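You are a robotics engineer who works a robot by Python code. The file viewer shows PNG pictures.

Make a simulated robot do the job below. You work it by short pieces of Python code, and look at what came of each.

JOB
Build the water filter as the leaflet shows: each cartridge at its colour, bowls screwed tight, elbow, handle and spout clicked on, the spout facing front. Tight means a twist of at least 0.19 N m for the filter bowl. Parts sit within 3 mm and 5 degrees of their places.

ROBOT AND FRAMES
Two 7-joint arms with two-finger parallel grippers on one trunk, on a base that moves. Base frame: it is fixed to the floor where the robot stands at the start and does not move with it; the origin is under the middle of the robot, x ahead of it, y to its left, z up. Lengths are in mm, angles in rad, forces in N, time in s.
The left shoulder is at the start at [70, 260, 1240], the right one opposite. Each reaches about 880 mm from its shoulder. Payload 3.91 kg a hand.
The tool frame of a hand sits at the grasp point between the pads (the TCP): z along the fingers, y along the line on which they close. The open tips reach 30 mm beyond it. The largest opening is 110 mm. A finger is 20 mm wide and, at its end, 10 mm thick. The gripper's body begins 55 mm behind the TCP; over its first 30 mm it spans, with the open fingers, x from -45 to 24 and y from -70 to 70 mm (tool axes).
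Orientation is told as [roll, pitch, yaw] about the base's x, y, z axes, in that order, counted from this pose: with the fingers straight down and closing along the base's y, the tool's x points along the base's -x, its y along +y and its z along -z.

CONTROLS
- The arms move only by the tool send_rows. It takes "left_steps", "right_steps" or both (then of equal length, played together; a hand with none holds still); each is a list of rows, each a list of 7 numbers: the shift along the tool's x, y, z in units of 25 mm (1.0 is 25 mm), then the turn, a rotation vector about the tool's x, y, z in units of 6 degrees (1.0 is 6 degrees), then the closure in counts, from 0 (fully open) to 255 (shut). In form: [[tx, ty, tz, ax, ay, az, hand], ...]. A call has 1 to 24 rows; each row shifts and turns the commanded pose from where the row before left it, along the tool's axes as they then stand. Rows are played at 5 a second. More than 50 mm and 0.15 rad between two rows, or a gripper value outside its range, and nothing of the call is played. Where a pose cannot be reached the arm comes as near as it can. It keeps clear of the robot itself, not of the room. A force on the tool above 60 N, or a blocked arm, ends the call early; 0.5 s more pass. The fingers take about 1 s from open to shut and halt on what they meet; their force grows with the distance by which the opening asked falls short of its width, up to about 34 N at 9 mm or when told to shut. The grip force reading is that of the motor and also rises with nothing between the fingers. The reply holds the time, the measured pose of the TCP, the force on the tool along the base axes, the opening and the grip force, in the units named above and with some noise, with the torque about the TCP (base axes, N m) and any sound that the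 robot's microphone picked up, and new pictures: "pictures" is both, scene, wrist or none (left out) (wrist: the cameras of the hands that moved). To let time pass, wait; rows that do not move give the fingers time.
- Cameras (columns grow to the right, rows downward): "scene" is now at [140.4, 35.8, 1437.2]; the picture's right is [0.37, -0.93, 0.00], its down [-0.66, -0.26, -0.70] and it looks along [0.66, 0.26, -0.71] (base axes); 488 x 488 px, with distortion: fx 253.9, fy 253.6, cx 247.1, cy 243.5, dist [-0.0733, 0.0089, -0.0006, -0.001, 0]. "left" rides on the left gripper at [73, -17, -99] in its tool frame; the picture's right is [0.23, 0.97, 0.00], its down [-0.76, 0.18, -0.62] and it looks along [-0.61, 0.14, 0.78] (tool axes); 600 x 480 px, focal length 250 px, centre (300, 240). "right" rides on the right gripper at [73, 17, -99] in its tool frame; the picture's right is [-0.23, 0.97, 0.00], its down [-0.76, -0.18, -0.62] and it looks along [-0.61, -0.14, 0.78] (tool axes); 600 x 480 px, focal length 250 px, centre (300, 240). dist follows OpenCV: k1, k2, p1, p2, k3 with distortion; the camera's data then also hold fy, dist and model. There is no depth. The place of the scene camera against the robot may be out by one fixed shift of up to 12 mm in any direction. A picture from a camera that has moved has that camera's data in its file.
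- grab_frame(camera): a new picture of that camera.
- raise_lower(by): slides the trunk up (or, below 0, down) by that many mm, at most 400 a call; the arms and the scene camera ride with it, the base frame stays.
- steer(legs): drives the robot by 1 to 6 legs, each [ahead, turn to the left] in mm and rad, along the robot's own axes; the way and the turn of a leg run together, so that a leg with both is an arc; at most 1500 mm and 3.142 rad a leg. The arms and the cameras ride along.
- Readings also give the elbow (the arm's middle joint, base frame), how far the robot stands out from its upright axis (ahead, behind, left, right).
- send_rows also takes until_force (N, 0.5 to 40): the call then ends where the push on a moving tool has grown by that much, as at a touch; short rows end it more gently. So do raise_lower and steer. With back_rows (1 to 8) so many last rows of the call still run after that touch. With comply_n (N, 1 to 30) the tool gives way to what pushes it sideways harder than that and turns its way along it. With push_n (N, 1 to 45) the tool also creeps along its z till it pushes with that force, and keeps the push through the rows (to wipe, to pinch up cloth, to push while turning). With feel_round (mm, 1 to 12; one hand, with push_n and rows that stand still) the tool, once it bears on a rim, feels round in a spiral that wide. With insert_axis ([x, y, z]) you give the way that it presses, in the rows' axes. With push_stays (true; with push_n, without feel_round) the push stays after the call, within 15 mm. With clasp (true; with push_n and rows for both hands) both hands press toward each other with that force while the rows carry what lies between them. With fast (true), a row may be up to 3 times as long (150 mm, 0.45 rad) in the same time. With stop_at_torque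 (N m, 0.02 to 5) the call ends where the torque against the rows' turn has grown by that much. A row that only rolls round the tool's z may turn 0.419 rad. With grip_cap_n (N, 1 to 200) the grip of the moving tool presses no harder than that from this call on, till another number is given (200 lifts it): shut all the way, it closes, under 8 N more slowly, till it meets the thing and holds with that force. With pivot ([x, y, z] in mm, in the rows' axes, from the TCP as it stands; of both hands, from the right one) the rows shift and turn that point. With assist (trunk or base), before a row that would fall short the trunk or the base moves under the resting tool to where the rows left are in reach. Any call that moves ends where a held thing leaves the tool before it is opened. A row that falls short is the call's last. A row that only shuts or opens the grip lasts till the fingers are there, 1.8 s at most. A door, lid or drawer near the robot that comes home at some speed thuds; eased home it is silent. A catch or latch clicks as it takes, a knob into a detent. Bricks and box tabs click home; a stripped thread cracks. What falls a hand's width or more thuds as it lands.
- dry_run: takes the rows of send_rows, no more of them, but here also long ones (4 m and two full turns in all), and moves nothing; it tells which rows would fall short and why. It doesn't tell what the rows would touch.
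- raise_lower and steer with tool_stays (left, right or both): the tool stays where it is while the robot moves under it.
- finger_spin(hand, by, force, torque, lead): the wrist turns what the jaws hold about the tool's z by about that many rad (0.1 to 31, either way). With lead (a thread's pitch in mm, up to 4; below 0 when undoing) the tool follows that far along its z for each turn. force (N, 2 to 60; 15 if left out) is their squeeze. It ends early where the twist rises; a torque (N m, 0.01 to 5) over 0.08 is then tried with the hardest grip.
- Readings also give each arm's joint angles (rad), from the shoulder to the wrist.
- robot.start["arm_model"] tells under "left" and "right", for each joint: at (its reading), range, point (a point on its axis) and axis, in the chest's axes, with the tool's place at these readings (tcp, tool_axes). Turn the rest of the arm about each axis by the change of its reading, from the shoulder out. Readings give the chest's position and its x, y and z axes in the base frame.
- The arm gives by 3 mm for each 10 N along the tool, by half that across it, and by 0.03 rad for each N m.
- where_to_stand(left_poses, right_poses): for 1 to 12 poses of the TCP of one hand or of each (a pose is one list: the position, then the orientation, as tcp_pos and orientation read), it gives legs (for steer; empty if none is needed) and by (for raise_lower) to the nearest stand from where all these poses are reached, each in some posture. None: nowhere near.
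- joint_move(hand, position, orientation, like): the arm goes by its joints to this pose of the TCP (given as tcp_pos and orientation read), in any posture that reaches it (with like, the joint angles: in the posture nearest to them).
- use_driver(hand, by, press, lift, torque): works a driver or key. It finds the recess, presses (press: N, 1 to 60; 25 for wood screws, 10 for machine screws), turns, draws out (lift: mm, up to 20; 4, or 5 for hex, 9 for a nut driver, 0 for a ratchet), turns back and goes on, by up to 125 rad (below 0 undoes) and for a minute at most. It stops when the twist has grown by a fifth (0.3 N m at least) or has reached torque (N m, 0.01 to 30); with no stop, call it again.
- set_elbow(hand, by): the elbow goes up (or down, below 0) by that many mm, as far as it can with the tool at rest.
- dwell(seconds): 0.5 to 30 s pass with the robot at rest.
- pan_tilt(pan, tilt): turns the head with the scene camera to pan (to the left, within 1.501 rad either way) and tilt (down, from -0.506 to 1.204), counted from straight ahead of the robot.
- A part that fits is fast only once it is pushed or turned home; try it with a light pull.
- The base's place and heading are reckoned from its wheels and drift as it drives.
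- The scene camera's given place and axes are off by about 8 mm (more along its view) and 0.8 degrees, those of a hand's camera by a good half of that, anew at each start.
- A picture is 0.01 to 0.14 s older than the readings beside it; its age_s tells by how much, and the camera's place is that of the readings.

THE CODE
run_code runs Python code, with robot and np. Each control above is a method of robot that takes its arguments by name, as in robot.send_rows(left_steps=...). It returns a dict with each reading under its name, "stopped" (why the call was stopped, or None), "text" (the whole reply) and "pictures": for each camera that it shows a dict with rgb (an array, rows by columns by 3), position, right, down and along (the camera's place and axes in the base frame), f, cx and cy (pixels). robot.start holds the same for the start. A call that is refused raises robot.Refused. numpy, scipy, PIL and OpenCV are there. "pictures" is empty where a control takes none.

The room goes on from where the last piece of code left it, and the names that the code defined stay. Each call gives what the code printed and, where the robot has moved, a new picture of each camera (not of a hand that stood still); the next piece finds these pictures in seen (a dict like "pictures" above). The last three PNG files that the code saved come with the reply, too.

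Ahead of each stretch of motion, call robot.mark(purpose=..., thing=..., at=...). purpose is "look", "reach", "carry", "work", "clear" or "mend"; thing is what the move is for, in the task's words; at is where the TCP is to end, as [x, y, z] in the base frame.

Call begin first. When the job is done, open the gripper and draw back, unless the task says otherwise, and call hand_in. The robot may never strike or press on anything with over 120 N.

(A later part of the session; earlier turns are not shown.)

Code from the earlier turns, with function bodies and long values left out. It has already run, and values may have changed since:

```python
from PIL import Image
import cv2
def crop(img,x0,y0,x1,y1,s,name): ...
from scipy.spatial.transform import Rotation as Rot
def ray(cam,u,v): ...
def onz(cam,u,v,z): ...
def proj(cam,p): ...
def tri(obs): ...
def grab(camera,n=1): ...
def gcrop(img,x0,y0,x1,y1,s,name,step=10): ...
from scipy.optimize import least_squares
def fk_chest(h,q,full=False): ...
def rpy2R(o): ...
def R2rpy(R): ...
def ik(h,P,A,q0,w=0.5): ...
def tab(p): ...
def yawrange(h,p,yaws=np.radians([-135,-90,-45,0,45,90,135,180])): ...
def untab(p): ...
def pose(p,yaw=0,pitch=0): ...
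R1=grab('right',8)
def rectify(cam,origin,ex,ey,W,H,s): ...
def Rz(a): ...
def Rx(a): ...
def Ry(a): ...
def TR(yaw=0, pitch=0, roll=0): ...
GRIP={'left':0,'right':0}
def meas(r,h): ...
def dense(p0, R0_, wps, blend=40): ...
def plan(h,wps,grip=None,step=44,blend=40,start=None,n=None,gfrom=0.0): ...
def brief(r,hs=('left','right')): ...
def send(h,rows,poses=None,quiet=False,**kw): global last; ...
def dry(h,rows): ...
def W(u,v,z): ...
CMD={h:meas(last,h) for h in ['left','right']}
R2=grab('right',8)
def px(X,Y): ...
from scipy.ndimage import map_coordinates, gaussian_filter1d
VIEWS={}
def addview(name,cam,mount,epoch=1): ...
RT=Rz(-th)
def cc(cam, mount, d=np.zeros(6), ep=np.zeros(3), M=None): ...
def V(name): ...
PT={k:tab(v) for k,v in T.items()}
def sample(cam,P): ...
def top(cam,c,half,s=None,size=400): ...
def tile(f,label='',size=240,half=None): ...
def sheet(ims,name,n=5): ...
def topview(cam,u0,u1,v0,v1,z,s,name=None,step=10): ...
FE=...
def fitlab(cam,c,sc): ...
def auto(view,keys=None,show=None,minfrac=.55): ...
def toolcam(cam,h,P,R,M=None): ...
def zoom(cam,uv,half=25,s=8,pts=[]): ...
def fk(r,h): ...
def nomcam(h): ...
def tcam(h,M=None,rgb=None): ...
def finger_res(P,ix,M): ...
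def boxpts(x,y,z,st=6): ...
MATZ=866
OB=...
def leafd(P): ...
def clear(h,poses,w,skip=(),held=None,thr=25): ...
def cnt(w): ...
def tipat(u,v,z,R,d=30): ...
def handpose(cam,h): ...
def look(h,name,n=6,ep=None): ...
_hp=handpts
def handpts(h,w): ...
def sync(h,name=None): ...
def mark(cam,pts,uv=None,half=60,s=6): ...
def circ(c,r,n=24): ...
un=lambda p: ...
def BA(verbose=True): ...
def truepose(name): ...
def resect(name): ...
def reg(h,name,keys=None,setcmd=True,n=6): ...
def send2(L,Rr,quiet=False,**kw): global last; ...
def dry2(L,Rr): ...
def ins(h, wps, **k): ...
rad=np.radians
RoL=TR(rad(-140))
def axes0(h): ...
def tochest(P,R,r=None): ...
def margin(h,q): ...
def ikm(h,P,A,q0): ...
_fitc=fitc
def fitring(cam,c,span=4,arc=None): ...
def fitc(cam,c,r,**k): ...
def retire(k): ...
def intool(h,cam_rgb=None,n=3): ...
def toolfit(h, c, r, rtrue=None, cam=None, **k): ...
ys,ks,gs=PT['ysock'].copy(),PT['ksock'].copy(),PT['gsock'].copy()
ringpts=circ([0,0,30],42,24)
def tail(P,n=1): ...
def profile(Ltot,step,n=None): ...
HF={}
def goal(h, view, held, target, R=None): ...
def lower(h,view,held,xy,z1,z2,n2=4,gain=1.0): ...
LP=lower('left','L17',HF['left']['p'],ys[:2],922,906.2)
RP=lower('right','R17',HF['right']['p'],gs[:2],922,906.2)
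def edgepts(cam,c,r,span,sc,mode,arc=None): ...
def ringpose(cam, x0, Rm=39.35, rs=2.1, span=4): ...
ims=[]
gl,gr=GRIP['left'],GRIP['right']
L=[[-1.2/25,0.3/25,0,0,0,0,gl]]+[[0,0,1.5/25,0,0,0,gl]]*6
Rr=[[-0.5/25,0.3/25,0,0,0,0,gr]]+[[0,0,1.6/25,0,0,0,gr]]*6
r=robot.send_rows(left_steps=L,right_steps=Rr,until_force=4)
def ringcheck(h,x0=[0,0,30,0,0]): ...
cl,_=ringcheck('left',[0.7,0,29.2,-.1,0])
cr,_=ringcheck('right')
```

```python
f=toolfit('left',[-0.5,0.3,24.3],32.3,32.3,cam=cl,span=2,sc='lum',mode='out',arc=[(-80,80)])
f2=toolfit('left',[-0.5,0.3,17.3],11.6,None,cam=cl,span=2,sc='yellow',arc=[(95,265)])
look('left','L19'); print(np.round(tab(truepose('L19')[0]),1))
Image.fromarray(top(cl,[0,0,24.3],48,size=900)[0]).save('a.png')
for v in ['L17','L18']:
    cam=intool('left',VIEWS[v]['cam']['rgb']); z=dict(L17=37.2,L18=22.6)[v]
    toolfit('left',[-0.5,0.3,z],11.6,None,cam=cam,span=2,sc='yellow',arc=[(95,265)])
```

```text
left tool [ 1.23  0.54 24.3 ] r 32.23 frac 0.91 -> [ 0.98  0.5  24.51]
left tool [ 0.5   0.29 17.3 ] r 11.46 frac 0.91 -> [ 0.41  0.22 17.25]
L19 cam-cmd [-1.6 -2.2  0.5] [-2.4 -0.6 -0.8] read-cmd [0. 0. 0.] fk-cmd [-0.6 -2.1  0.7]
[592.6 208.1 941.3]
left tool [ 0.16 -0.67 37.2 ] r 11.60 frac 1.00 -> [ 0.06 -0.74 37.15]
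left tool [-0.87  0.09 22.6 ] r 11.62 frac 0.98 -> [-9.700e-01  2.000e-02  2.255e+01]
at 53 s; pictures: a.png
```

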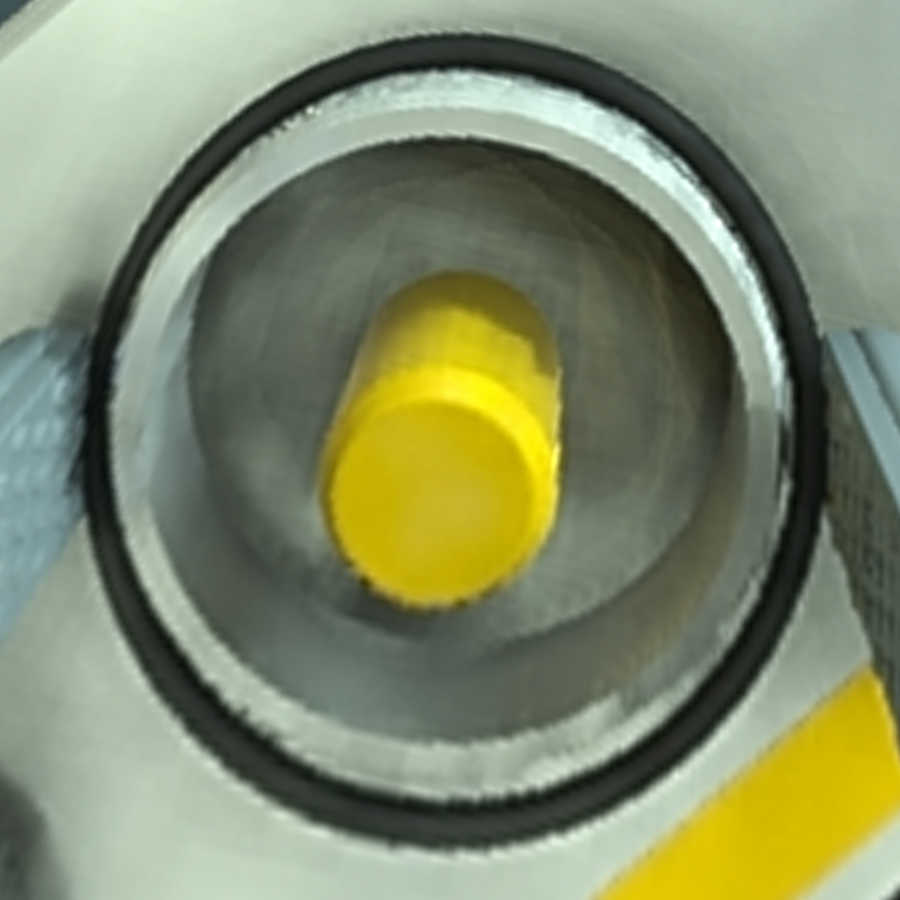

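```python
robot.mark(purpose='clear',thing='O-rings',at=list(map(float,W(ys[0],ys[1],975))))
g=cnt(98)
rows=[[0,0,0,0,0,0,g]]*2+[[0,0,-10/25,0,0,0,g],[0,0,-16/25,0,0,0,g],[0,0,-10/25,0,0,0,g]]
r=robot.send_rows(left_steps=rows,right_steps=rows); last=r; brief(r); GRIP.update(left=g,right=g)
for h in ['left','right']: CMD[h]=meas(r,h)
ims=reg('left','L20',['ysock','red1','red2','cap1d'],setcmd='full')+reg('right','R20',['gsock','red2','red3'],setcmd='full')
for v,s in [('L20',ys),('R20',gs)]:
    x,n,e=ringpose(V(v),[s[0],s[1],905.5,0,0]); print(v,np.round(x[:3],1),np.round(np.degrees(x[3:]),1),n,e)
sheet([zoom(VIEWS[v]['cam'],(295,175),75,5) for v in ['L20','R20']],'a.png',2)
```

```text
t 54.9 stopped: None
left tab [590.7 207.5 978. ] rpy [-0.003, -0.001, -2.136] F [0.0, 0.4, 0.5] M [-0.01, -0.01, -0.02] w 98.1 g 0.0 q [1.874, 0.424, -1.998, 2.224, -1.171, 0.049, 0.817]
right tab [591.3 -13.4 972.9] rpy [0.002, -0.001, 2.665] F [0.6, 0.2, 1.1] M [-0.01, 0.02, 0.02] w 98.3 g 0.0 q [1.862, 0.073, -1.95, 2.072, -1.122, 0.089, 1.236]
  >> left joints allow a turn about the tool's z of: [3.84, -2.094]
  >> right joints allow a turn about the tool's z of: [1.745, -4.189]
L20 cam-cmd [ 0.4  0.2 -0.7] [-0.1  3.7 -0.4] read-cmd [0. 0. 0.] fk-cmd [ 0.6  0.  -0.5]
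L20 {'ysock': [-0.53, -1.88, 32.3, 0.92], 'red1': [-0.67, -1.92, 23.06, 1.0], 'red2': [-0.85, -1.65, 23.34, 0.98], 'cap1d': [-0.37, -1.86, 20.18, 0.67]}
L20 resect 4 [-0.1  2.   0.2] [ 0.1 -0.3  0.7] res 0.5
 true [592.5 209.3 977.4] vs plan [ 1.8  1.7 -0.6] [-0.1  3.3 -0.6]
R20 cam-cmd [ 1.3 -1.8  0.4] [ 1.7 -1.8 -0.6] read-cmd [0. 0. 0.] fk-cmd [-0.3 -0.8  0.5]
R20 {'gsock': [1.84, -0.96, 32.4, 1.0], 'red2': [2.08, -1.22, 23.24, 0.98], 'red3': [1.94, -1.2, 23.13, 0.87]}
R20 resect 3 [-1.9  0.4 -0.1] [0.3 0.5 1.2] res 0.4
 true [591.4 -14.7 973.4] vs plan [ 0.1 -1.3  0.5] [ 2.1 -1.4 -0.3]
L20 [593.7 209.8 909.4] [ 3.8 -5.5] 34 0.04977831780412768
R20 [591.7 -13.5 908.8] [2.4 4.6] 36 0.10532040895624148
at 55 s; pictures: scene, right, left, a.png
```

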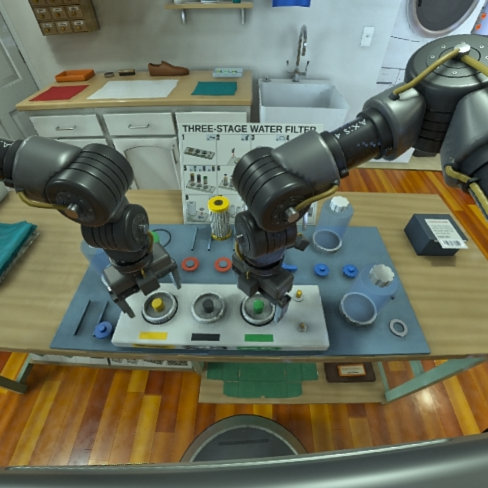

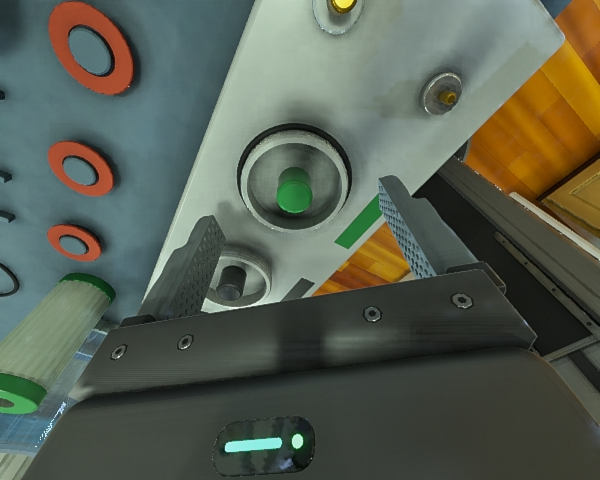

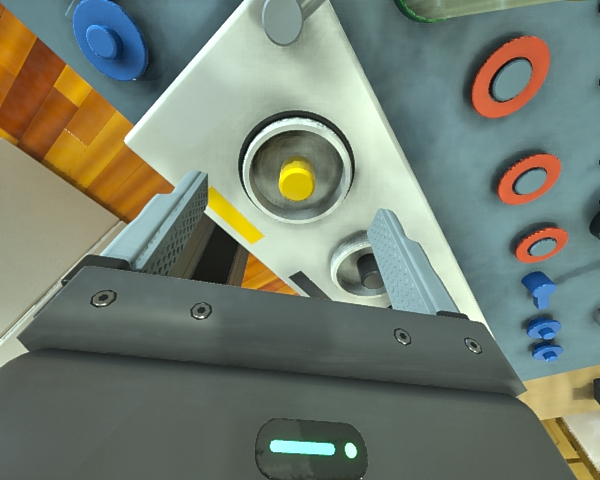

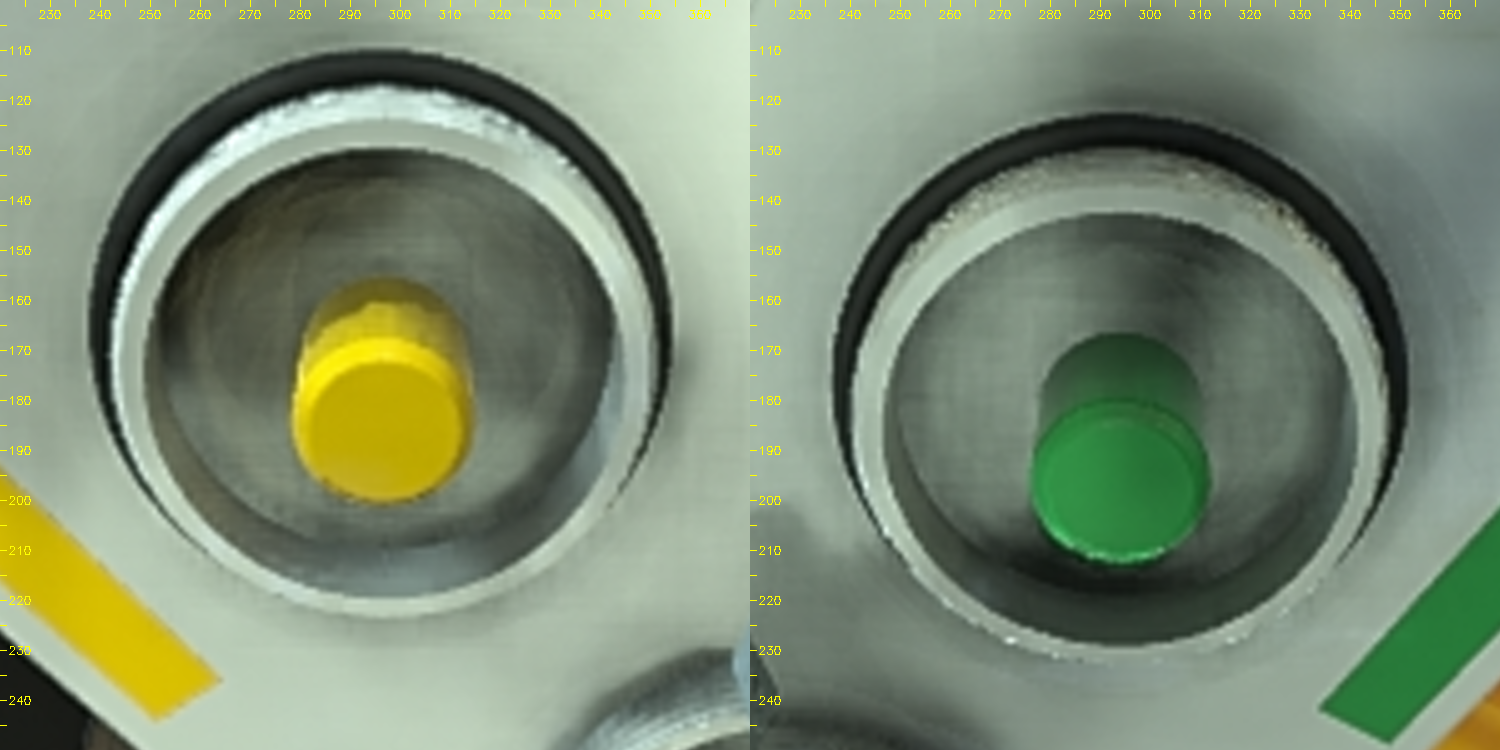

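```python
sheet([zoom(VIEWS['R18']['cam'],(62,52),60,5),zoom(VIEWS['R20']['cam'],(78,205),60,5),zoom(VIEWS['L20']['cam'],(540,300),60,5),zoom(VIEWS['L18']['cam'],(550,320),60,5)],'a.png',2)
for v,k in [('R20','red3'),('R20','red2'),('L20','red1'),('R11','red2'),('L17','red1')]:
    c=V(v); p=PT[k]
    a=fitc(c,p+[0,0,1],12.5,span=2,sc='red',mode='out'); b=fitc(c,p,23,span=2,sc='red')
    print(v,k,'inner',np.round(a['c'],1),round(a['r'],2),a['frac'],'outer',np.round(b['c'],1),round(b['r'],2))
sheet([top(V(v),PT[k]+[0,0,1],32,size=450)[0] for v,k in [('R20','red3'),('L20','red1'),('R11','red2')]],'b.png',3)
```

```text
R20 red3 inner [736.9 -13.6 878.1] 12.7 1.0 outer [736.9 -13.6 877.1] 23.11
R20 red2 inner [738.1  76.6 878.1] 12.74 1.0 outer [737.9  76.4 877.1] 23.23
L20 red1 inner [738.9 166.3 878.1] 12.66 1.0 outer [739.  166.3 877.1] 23.09
R11 red2 inner [737.9  76.3 878.1] 12.54 1.0 outer [737.9  76.5 877.1] 23.0
L17 red1 inner [738.9 166.1 878.1] 12.73 1.0 outer [739.  166.1 877.1] 23.15
at 55 s; pictures: a.png, b.png
```

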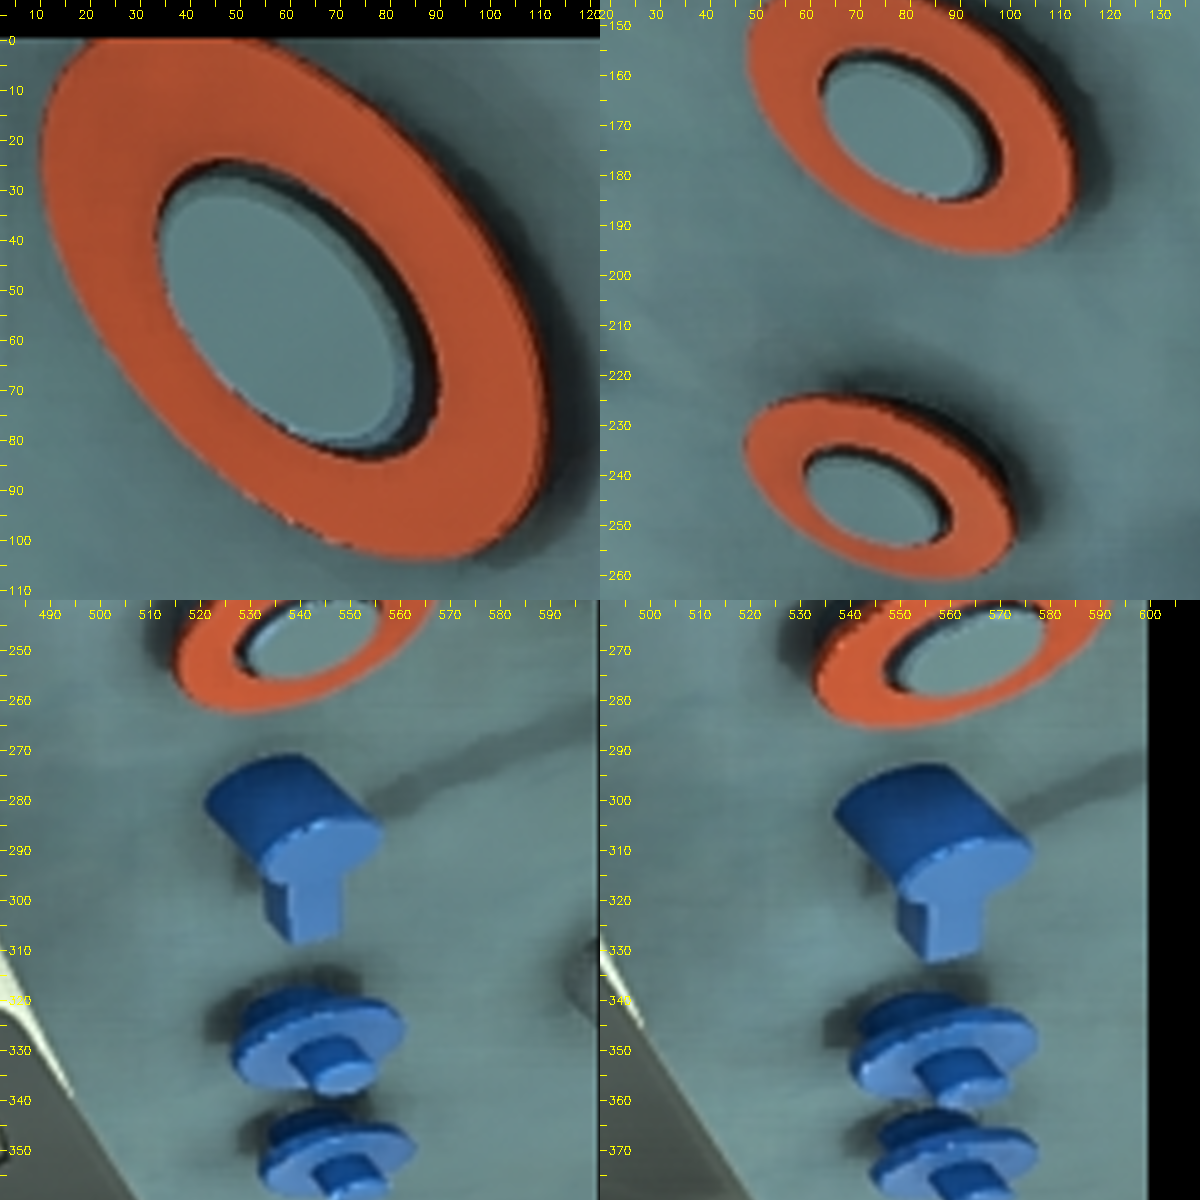

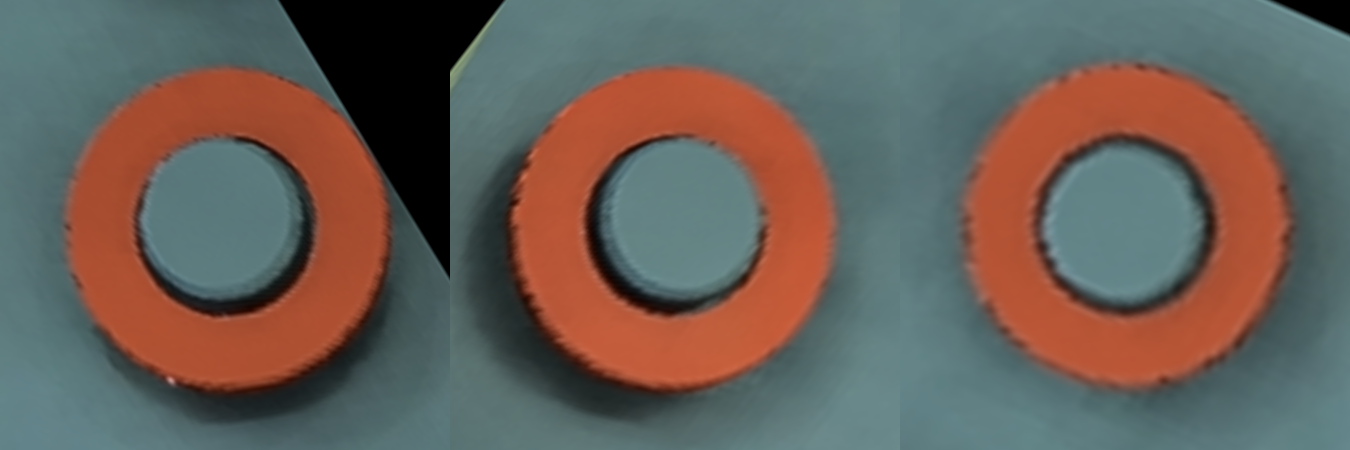

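```python
addview('R2',R2,'right',1)
FE['kcart']=dict(r=12.7,mode='any',span=4); FE['bowlBr']=dict(r=37.2,sc='lum',mode='out',span=4)
PT['kcart']=np.array([820,-33,989.]); ims=[]
for v in ['R1','S1','S3','S6','S11','R2']:
    f=fitc(V(v),PT['kcart'],25.5,span=5,mode='any')
    if f: print(v,np.round(f['c'],1),round(f['r'],1),f['frac']); ims.append(tile(f,v,200))
for v in ['R1','S3','S6','S11','R13','R2']:
    f=fitc(V(v),PT['bowlBr'],37.2,span=5,sc='lum',mode='out')
    if f: print(v,np.round(f['c'],1),round(f['r'],1),f['frac']); ims.append(tile(f,v,200))
sheet(ims,'a.png',6)
sheet([zoom(VIEWS['S11']['cam'],(298,218),30,10),zoom(VIEWS['S6']['cam'],(390,240),30,10),zoom(R1,(235,250),40,7.5),zoom(R2,(90,70),100,3)],'b.png',2)
```

```text
R1 [818.6 -30.9 989. ] 27.6 0.2111111111111111
S1 [812.1 -30.3 989. ] 28.6 0.6333333333333333
S3 [812.1 -30.5 989. ] 28.8 0.7
S6 [811.6 -30.3 989. ] 28.8 0.6333333333333333
S11 [817.3 -33.3 989. ] 23.3 0.3888888888888889
R2 [815.7 -32.5 989. ] 28.9 0.35555555555555557
R1 [ 826.  -224.6  882. ] 37.0 0.4777777777777778
S3 [ 826.4 -224.   882. ] 36.5 0.9444444444444444
S6 [ 826.2 -224.1  882. ] 36.6 1.0
S11 [ 826.3 -224.1  882. ] 36.5 0.9222222222222223
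R13 [ 826.9 -225.9  882. ] 37.0 0.16666666666666666
R2 [ 829.8 -228.3  882. ] 37.5 0.3111111111111111
at 55 s; pictures: a.png, b.png
```

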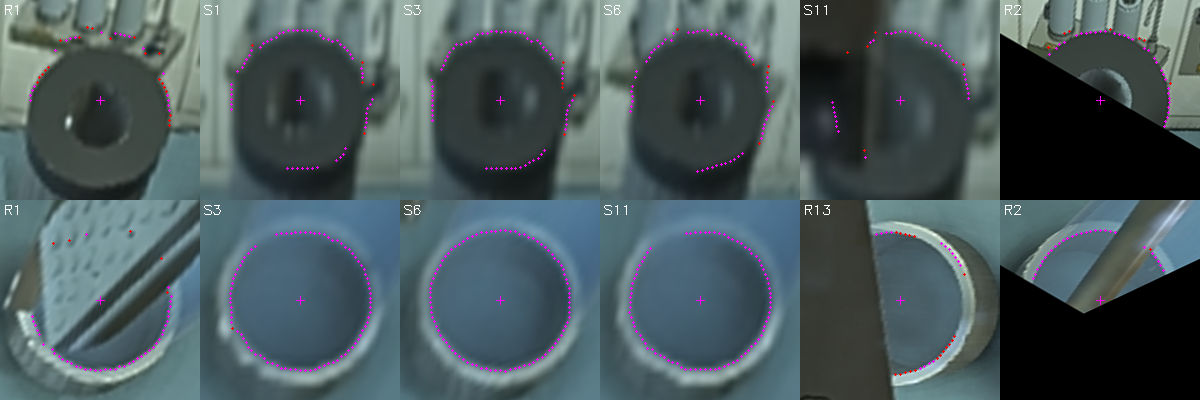

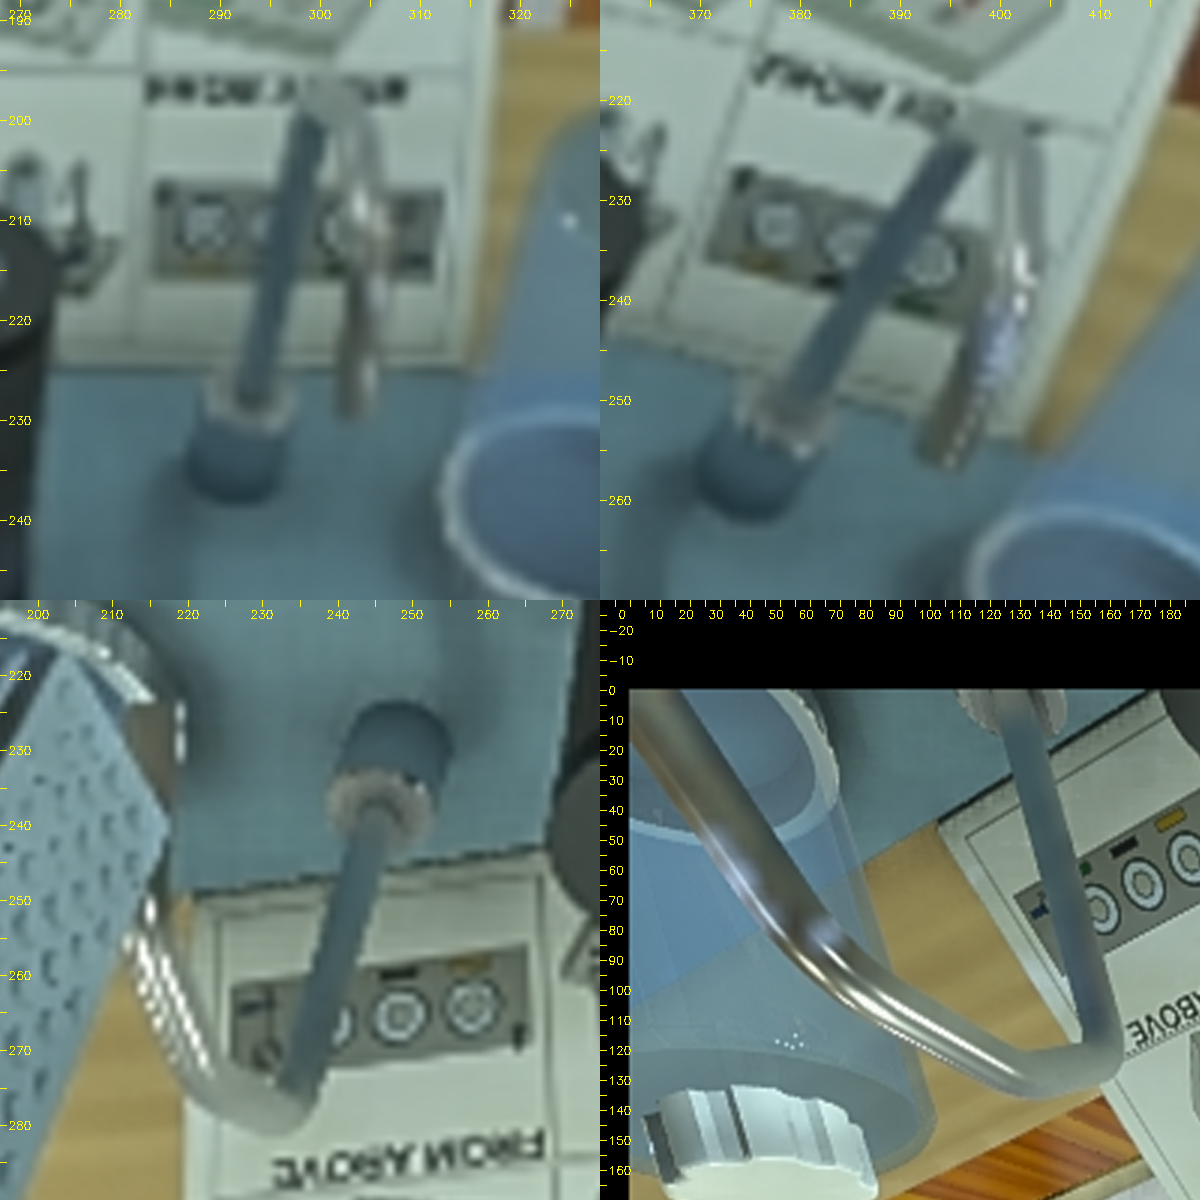

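```python
FE.pop('kcart'); PT['kcart']=np.array([813.8,-30.9,989.]); PT['bowlBr']=np.array([826.3,-224.1,883.])
p,e=tri([(V('S11'),293,228),(V('R1'),245.5,237.5),(V('S6'),378.5,251)]); print(p,e)
def side(cam,v,u0,u1,z0,z1,s):
    im=rectify(cam,[u0,v,z1],[1,0,0],[0,0,-1],u1-u0,z1-z0,s).copy()
    for u in range(u0,u1,20): X=int((u-u0)*s); cv2.line(im,(X,0),(X,8),(255,255,0),1); cv2.putText(im,str(u),(X-12,20),0,.38,(255,255,0),1)
    for z in range(z0,z1,20): Y=int((z1-z)*s); cv2.line(im,(0,Y),(8,Y),(255,255,0),1); cv2.putText(im,str(z),(10,Y+4),0,.38,(255,255,0),1)
    return im
sheet([side(V(v),p[1],700,900,860,1100,2.2) for v in ['R1','R2','S11','S6']],'a.png',4)
```

```text
[ 850.75566598 -123.88476996  903.66788664] [array([-0.1, -0.1]), array([0., 0.]), array([0.1, 0.2])]
at 55 s; pictures: a.png
```

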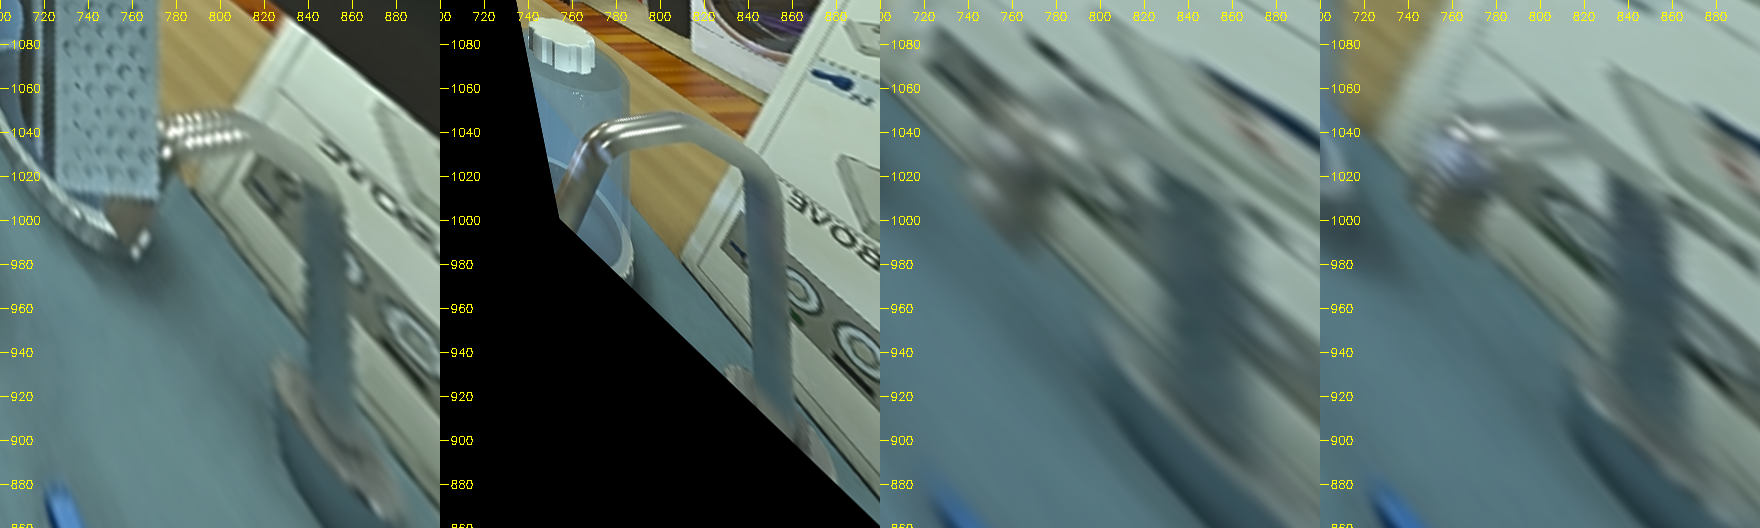

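```python
OB['spout']=[(850.8,-124,14,MATZ,905),(850.8,-124,7,MATZ,1022),(835,-124,9,1012,1036),(820,-124,9,1022,1044),(803,-124,9,1030,1047),(787,-124,9,1028,1046),(772,-124,9,1012,1042),(760,-124,9,988,1025)]
OB['kcart']=[(813.8,-30.9,28,MATZ,989.5)]; OB['gcart']=[(725.5,250,28,MATZ,989.5)]; OB['ycart']=[(862,89.3,28,MATZ,989.5)]
OB['bowlB']=[(826.3,-224,42,MATZ,1006),(826.3,-224,22,MATZ,1026)]; OB['elbow']=[(639.5,277,9,903,933),(660,277,12,903,933)]
OB['handle']=[(733,-80,13,MATZ,890),(731,-105,10,MATZ,890)]
o2=PT['or2'].copy(); w3=PT['red3'].copy()
Ro2=TR(rad(-155)); Rw3=TR(rad(-222))
clear('left',[(W(o2[0],o2[1],899),Ro2)],104); clear('right',[(W(w3[0],w3[1],906),Rw3)],64)
LP=plan('left',[(W(610,220,1070),RoL),(W(o2[0]-10,o2[1],1070),Ro2),(W(o2[0],o2[1],915),Ro2)],grip=cnt(104))
RP=plan('right',[(W(640,-14,1035),Rw3),(W(w3[0],w3[1],1035),Rw3),(W(w3[0],w3[1],925),Rw3)],grip=cnt(64),step=30)
dry2(LP,RP); clear('left',LP[1],104); clear('right',RP[1],64)
def hh(Lp,Rp_,wl=100,wr=100):
    from scipy.spatial import cKDTree
    A=np.vstack(list(handpts('left',wl).values())); B=np.vstack(list(handpts('right',wr).values())); out=[]
    for i in range(max(len(Lp),len(Rp_))):
        (p,R),(q,Q)=Lp[min(i,len(Lp)-1)],Rp_[min(i,len(Rp_)-1)]
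        out.append(cKDTree(A@R.T+p).query(B[::3]@Q.T+q)[0].min())
    print('hand-hand %.0f at %d'%(min(out),np.argmin(out)))
hh(LP[1],RP[1])
```

```text
clear {}
clear {'kcart': (12.7, 'cam', 0), 'spout': (8.9, 'cam', 0), 'handle': (19.8, 'finger', 0)}
dry2 14 every row is in reach
clear {'bowlL': (23.0, 'finger', 5.5)}
clear {'kcart': (14.8, 'body', 12), 'spout': (7.3, 'cam', 12), 'handle': (20.7, 'finger', 12)}
hand-hand 83 at 0
at 55 s; pictures: scene
```

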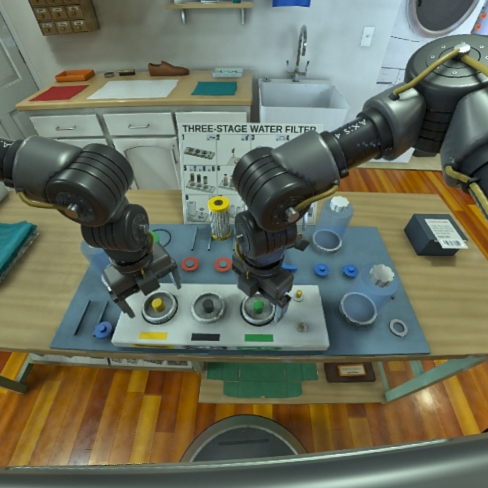

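```python
def overlay(sv,h,P,R,w,half=45,s=8,parts=('cam',)):
    c=V(sv); H=handpts(h,w); pts=np.vstack([H[p] for p in parts]); uv=proj(c,(pts@R.T+P)@RT.T)
    im=zoom(c,uv.mean(0),half,s); M=lambda p:((p-uv.mean(0)+half)*s).astype(np.int32)
    for p in parts:
        q=proj(c,(H[p]@R.T+P)@RT.T); cv2.polylines(im,[cv2.convexHull(M(q))],True,(255,0,255),1)
    return np.clip(255*(im/255.)**.6,0,255).astype(np.uint8)
look('scene','S20'); auto('S20',['red1','red2','red3','cap2d','cap3d','collar','bowlRr','glab','klab','ylab','cap1d']); resect('S20')
ims=[overlay('S1','right',*truepose('R1'),110,40,7),overlay('S11','right',*truepose('R11'),40,40,7,('cam','body')),overlay('S14','right',*truepose('R14'),98,28,10),overlay('S3','right',*truepose('R3'),44,28,10),overlay('S14','left',*truepose('L14b'),98,28,10),overlay('S0','left',*truepose('L0'),110,40,7)]
sheet(ims,'a.png',3)
```

```text
S20 {'red1': [0.68, -0.77, 23.54, 1.0], 'red2': [0.22, -0.38, 23.45, 0.97], 'cap2d': [-0.16, -0.63, 20.01, 1.0], 'cap3d': [-0.23, -0.15, 19.66, 1.0], 'collar': [-0.35, -0.36, 13.21, 1.0], 'bowlRr': [-0.35, -0.37, 36.91, 1.0], 'glab': [0.4, -0.3, 14.8, 59.1], 'klab': [0.1, -0.4, 15.3, 59.1], 'ylab': [0.6, -0.4, 15.2, 59.2], 'cap1d': [0.78, -0.32, 20.25, 1.0]}
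S20 resect 10 [-0.3  0.2  0.1] [-0.3 -0.1  1.3] res 0.5
at 55 s; pictures: a.png
```

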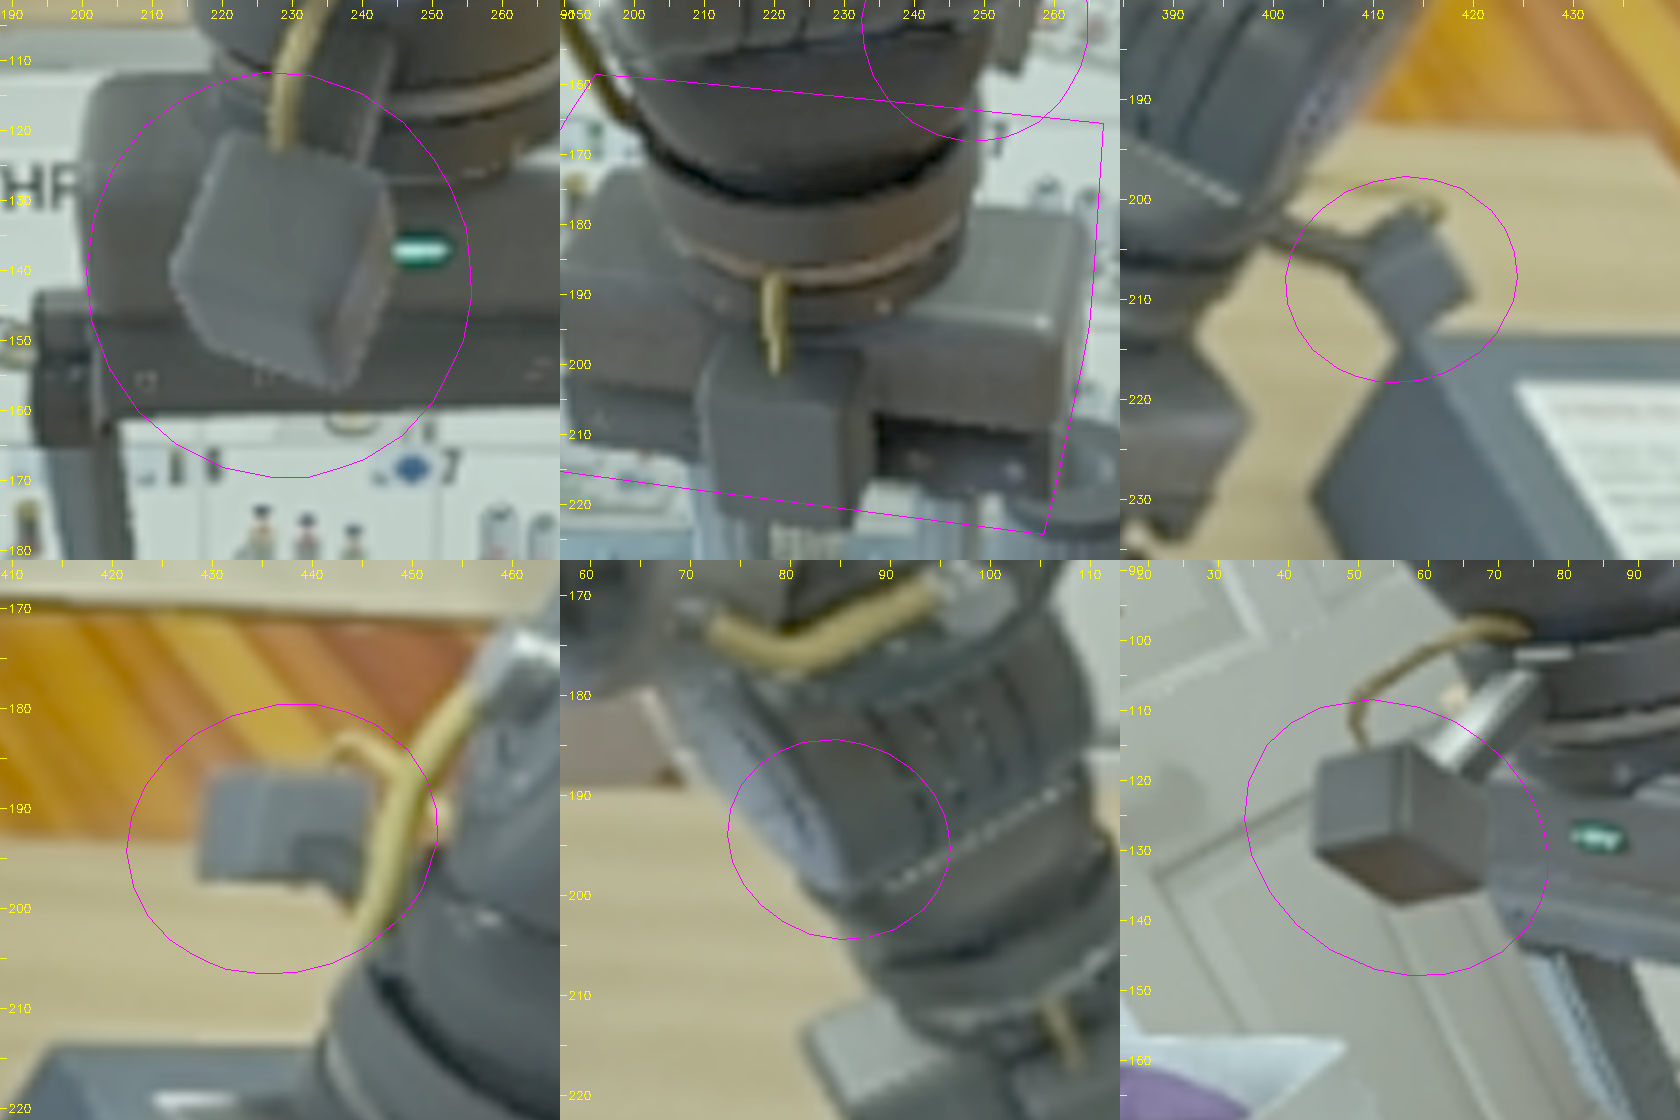

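```python
def handpts(h,w):
    o=_hp(h,w); o['body']=np.vstack([boxpts((-24,24),(-55,55),(-72,-55)),boxpts((-26,26),(-56,56),(-112,-65)),boxpts((-46,-20),(-18,18),(-110,-55))])
    c=np.array([80,19 if h=='right' else -19,-108]); o['cam']=(o['cam']-c)*20/27+c+[0,0,-2]; return o
Rw3=TR(rad(-220))
RP=plan('right',[(W(640,-14,1030),Rw3),(W(w3[0],w3[1],1030),Rw3),(W(w3[0],w3[1],925),Rw3)],grip=cnt(64),step=30)
clear('right',RP[1]+[(W(w3[0],w3[1],906),Rw3)],64)
robot.mark(purpose='reach',thing='O-ring and washer',at=list(map(float,W(o2[0],o2[1],899))))
r=send2(LP,RP)
ims=reg('left','L21',['or2'],setcmd=False)+reg('right','R21',['red3','red2','red1'],setcmd=False)
f=toolfit('left',[0,0,46],39.4,39.35,mode='line',span=6); f2=toolfit('right',[0,0,48],23.1,23.1,sc='red',span=4)
```

```text
clear {'kcart': (16.0, 'body', 11.5), 'spout': (15.6, 'cam', 11), 'handle': (18.5, 'finger', 12)}
t 58.2 stopped: None
left tab [838.  283.4 916.8] rpy [0.006, 0.006, -2.393] F [-0.4, 0.8, 0.6] M [0.05, -0.01, 0.01] w 104.0 g 0.1 q [1.648, 0.208, -2.19, 0.935, -1.1, 0.403, -0.384]
right tab [736.9 -11.9 925.6] rpy [0.0, 0.003, 2.756] F [0.1, -0.3, 0.0] M [0.0, 0.02, -0.02] w 64.1 g 0.0 q [1.742, 0.028, -2.121, 1.456, -1.045, 0.227, 0.623]
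  >> left joints allow a turn about the tool's z of: [2.793, -3.665]
  >> right joints allow a turn about the tool's z of: [2.443, -3.84]
  err left [0.2 1.9 1.8]
  err right [-0.   1.7  0.6]
L21 cam-cmd [-0.3  0.2  1.2] [-1.5 -6.   4.3] read-cmd [0.2 1.9 1.8] fk-cmd [-0.5 -0.3  0.5]
L21 {'or2': [-0.56, -1.9, 39.41, 0.97]}
L21 resect 1 [-0.2  1.7 -0.3] [ 0.5 -0.  -0.2] res 0.2
 true [838.9 282.8 915.8] vs plan [1.  1.3 0.8] [-1.1 -6.2  3.2]
R21 cam-cmd [1.  0.6 0.2] [-0.3 -1.1  2. ] read-cmd [-0.   1.7  0.6] fk-cmd [-1.1  0.1  0.5]
R21 {'red3': [0.86, -0.59, 23.04, 0.99]}
R21 resect 1 [-0.8  0.2  0.3] [0.1 0.3 0.1] res 0.1
 true [737.9 -13.1 925.7] vs plan [0.9 0.4 0.7] [-0.1 -0.8  1.1]
left tool [-1.38  0.55 46.  ] r 39.19 frac 0.96 -> [-1.78  0.54 46.53]
right tool [-0.06  1.08 48.  ] r 23.03 frac 0.99 -> [-0.47  0.92 48.69]
at 58 s; pictures: scene, right, left
```

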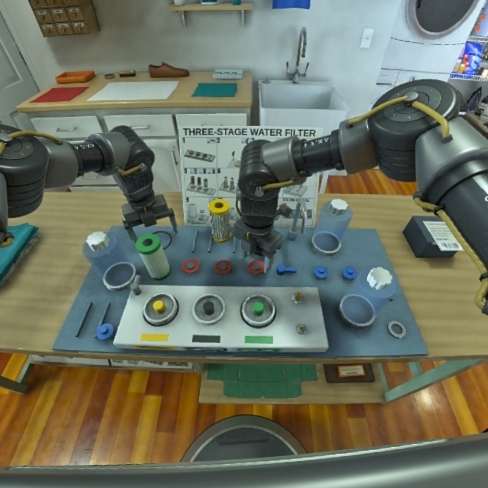

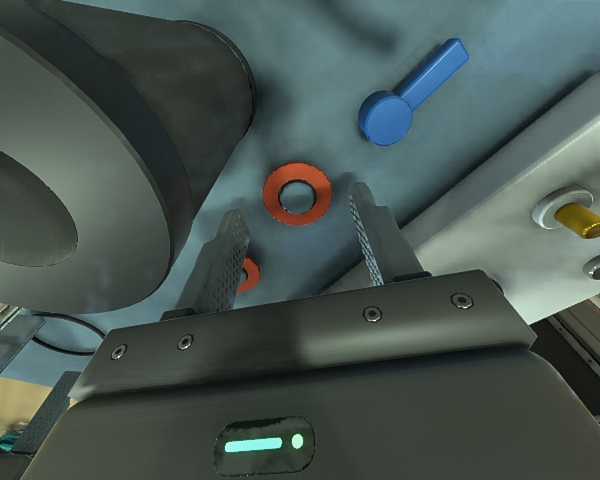

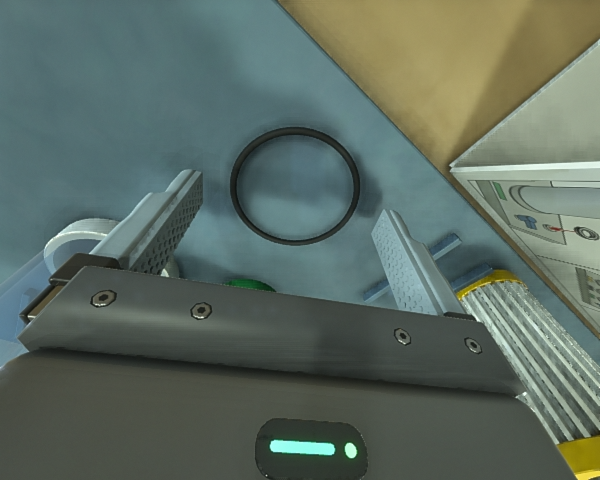

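```python
def rel(h,d,fr=(.4,.4,.2),g=None):
    g=GRIP[h] if g is None else g; d=np.array(d,float)
    return [[*map(float,d*a/25),0,0,0,float(g)] for a in fr]
def adv(h,rows):
    p,R=CMD[h]; ps=[]
    for w in rows:
        p=p+R@np.array(w[:3])*25; R=R@Rot.from_rotvec(np.array(w[3:6])*np.radians(6)).as_matrix(); ps.append((p,R))
    return rows,ps
L=rel('left',[-1.5,0.5,13],(.5,.5))+rel('left',[0,0,6],[1/6]*6)
Rr=rel('right',[-0.4,0.9,20.2],(.3,.3,.25,.15))
r=send2(adv('left',L),adv('right',Rr),until_force=2.5)
f=toolfit('left',[0,0,30],39.4,39.35,mode='line',span=6); f2=toolfit('right',[0,0,28.5],23.1,23.1,sc='red',span=4)
```

```text
t 60.6 stopped: stopped in row 8 (left hand): the force on the tool changed by as much as was asked; the commanded pose now lies on the row's line, as far along as the tool got
left tab [837.4 281.6 900.2] rpy [0.004, 0.006, -2.393] F [-0.6, -0.8, 0.5] M [0.03, 0.03, 0.04] w 104.0 g 0.0 q [1.616, 0.199, -2.196, 0.915, -1.082, 0.394, -0.387]
right tab [735.3 -12.8 906.7] rpy [0.0, 0.001, 2.754] F [-0.5, 0.3, -0.1] M [0.02, -0.02, -0.02] w 64.1 g 0.0 q [1.703, 0.021, -2.135, 1.436, -1.031, 0.201, 0.614]
  >> left joints allow a turn about the tool's z of: [2.793, -3.665]
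  >> right joints allow a turn about the tool's z of: [2.443, -3.84]
  >> stopped in row 8 (left hand): the force on the tool changed by as much as was asked; the commanded pose now lies on the row's line, as far along as the tool got
  err left [0.7 1.1 4.2]
  err right [-0.7  1.1  1.9]
left tool [-2.5e-01  2.0e-02  3.0e+01] r 39.24 frac 0.97 -> [-5.500e-01 -2.000e-02  3.031e+01]
right tool [ 0.55  0.46 28.5 ] r 22.99 frac 0.92 -> [-0.    0.27 29.36]
at 61 s; pictures: scene, right, left
```

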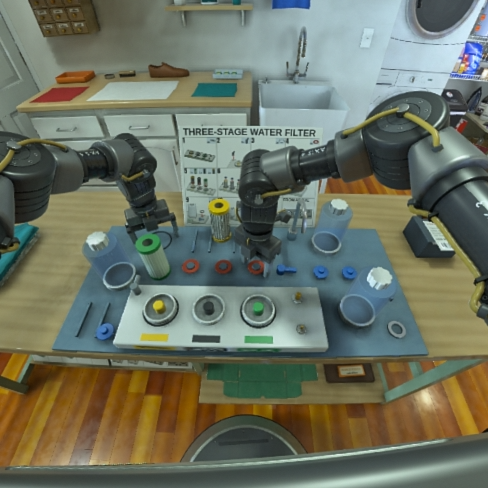

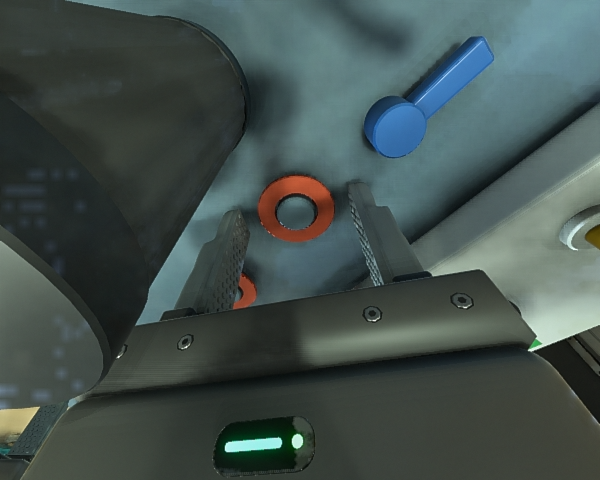

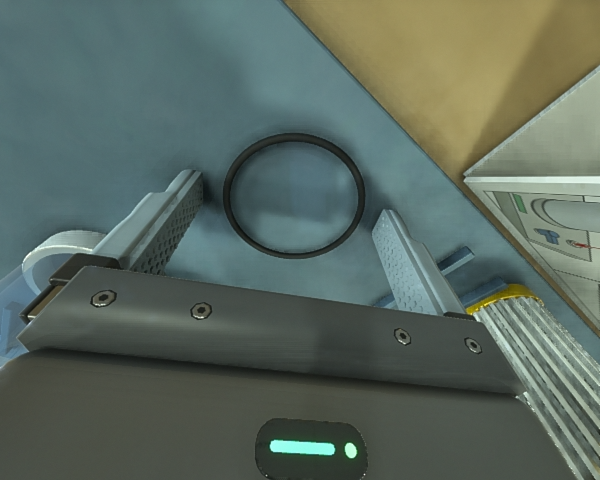

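```python
gl,gr=cnt(78),cnt(41.5)
r=send2(adv('left',[[0,0,0,0,0,0,gl]]*2),adv('right',[[0,0.2/25,1/25,0,0,0,cnt(54)],[0,0,0,0,0,0,gr],[0,0,0,0,0,0,gr]]))
cl,xl=ringcheck('left'); f2=toolfit('right',[0,0,28.5],23.1,23.1,sc='red',span=4)
retire('or2'); retire('red3')
CMD['left']=(W(837.8,281.5,899.8),Ro2); CMD['right']=(W(w3[0],w3[1],905.6),Rw3)
RpL=TR(rad(-150))
LP=plan('left',[(W(837.8,281.5,1055),Ro2),(W(ks[0]+15,ks[1]+12,1050),RpL),(W(ks[0],ks[1],955),RpL)],step=42,blend=40)
RP=plan('right',[(W(w3[0],w3[1],1005),Rw3),(W(665,-50,1010),Rw3),(W(655,-85,1010),Rw3)],step=22,blend=25)
dry2(LP,RP); clear('left',LP[1],81,held=ringpts); clear('right',RP[1],45); hh(LP[1],RP[1],81,45)
```

```text
t 61.6 stopped: None
left tab [837.7 281.1 900.1] rpy [0.003, 0.005, -2.392] F [0.3, 0.8, 0.4] M [0.04, 0.02, -0.03] w 82.5 g 16.8 q [1.616, 0.195, -2.196, 0.909, -1.084, 0.396, -0.387]
right tab [735.9 -13.  905.2] rpy [0.0, 0.001, 2.756] F [0.0, -0.6, 1.0] M [0.03, 0.0, 0.02] w 45.0 g 12.0 q [1.702, 0.021, -2.135, 1.433, -1.03, 0.201, 0.613]
  >> left joints allow a turn about the tool's z of: [2.793, -3.665]
  >> right joints allow a turn about the tool's z of: [2.443, -3.84]
  err left [ 0.3 -0.5 -0.1]
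  err right [ 0.7 -0.  -0.5]
left ring [-1.62  0.92 32.35] [-1.  -0.2] 49 0.1
right tool [-0.76 -0.77 28.5 ] r 23.24 frac 0.54 -> [-0.45 -0.74 27.94]
dry2 16 every row is in reach
clear {}
clear {'kcart': (16.0, 'body', 0), 'spout': (15.6, 'cam', 1), 'handle': (23.3, 'finger', 0)}
hand-hand 74 at 12
at 62 s; pictures: scene, right, left
```

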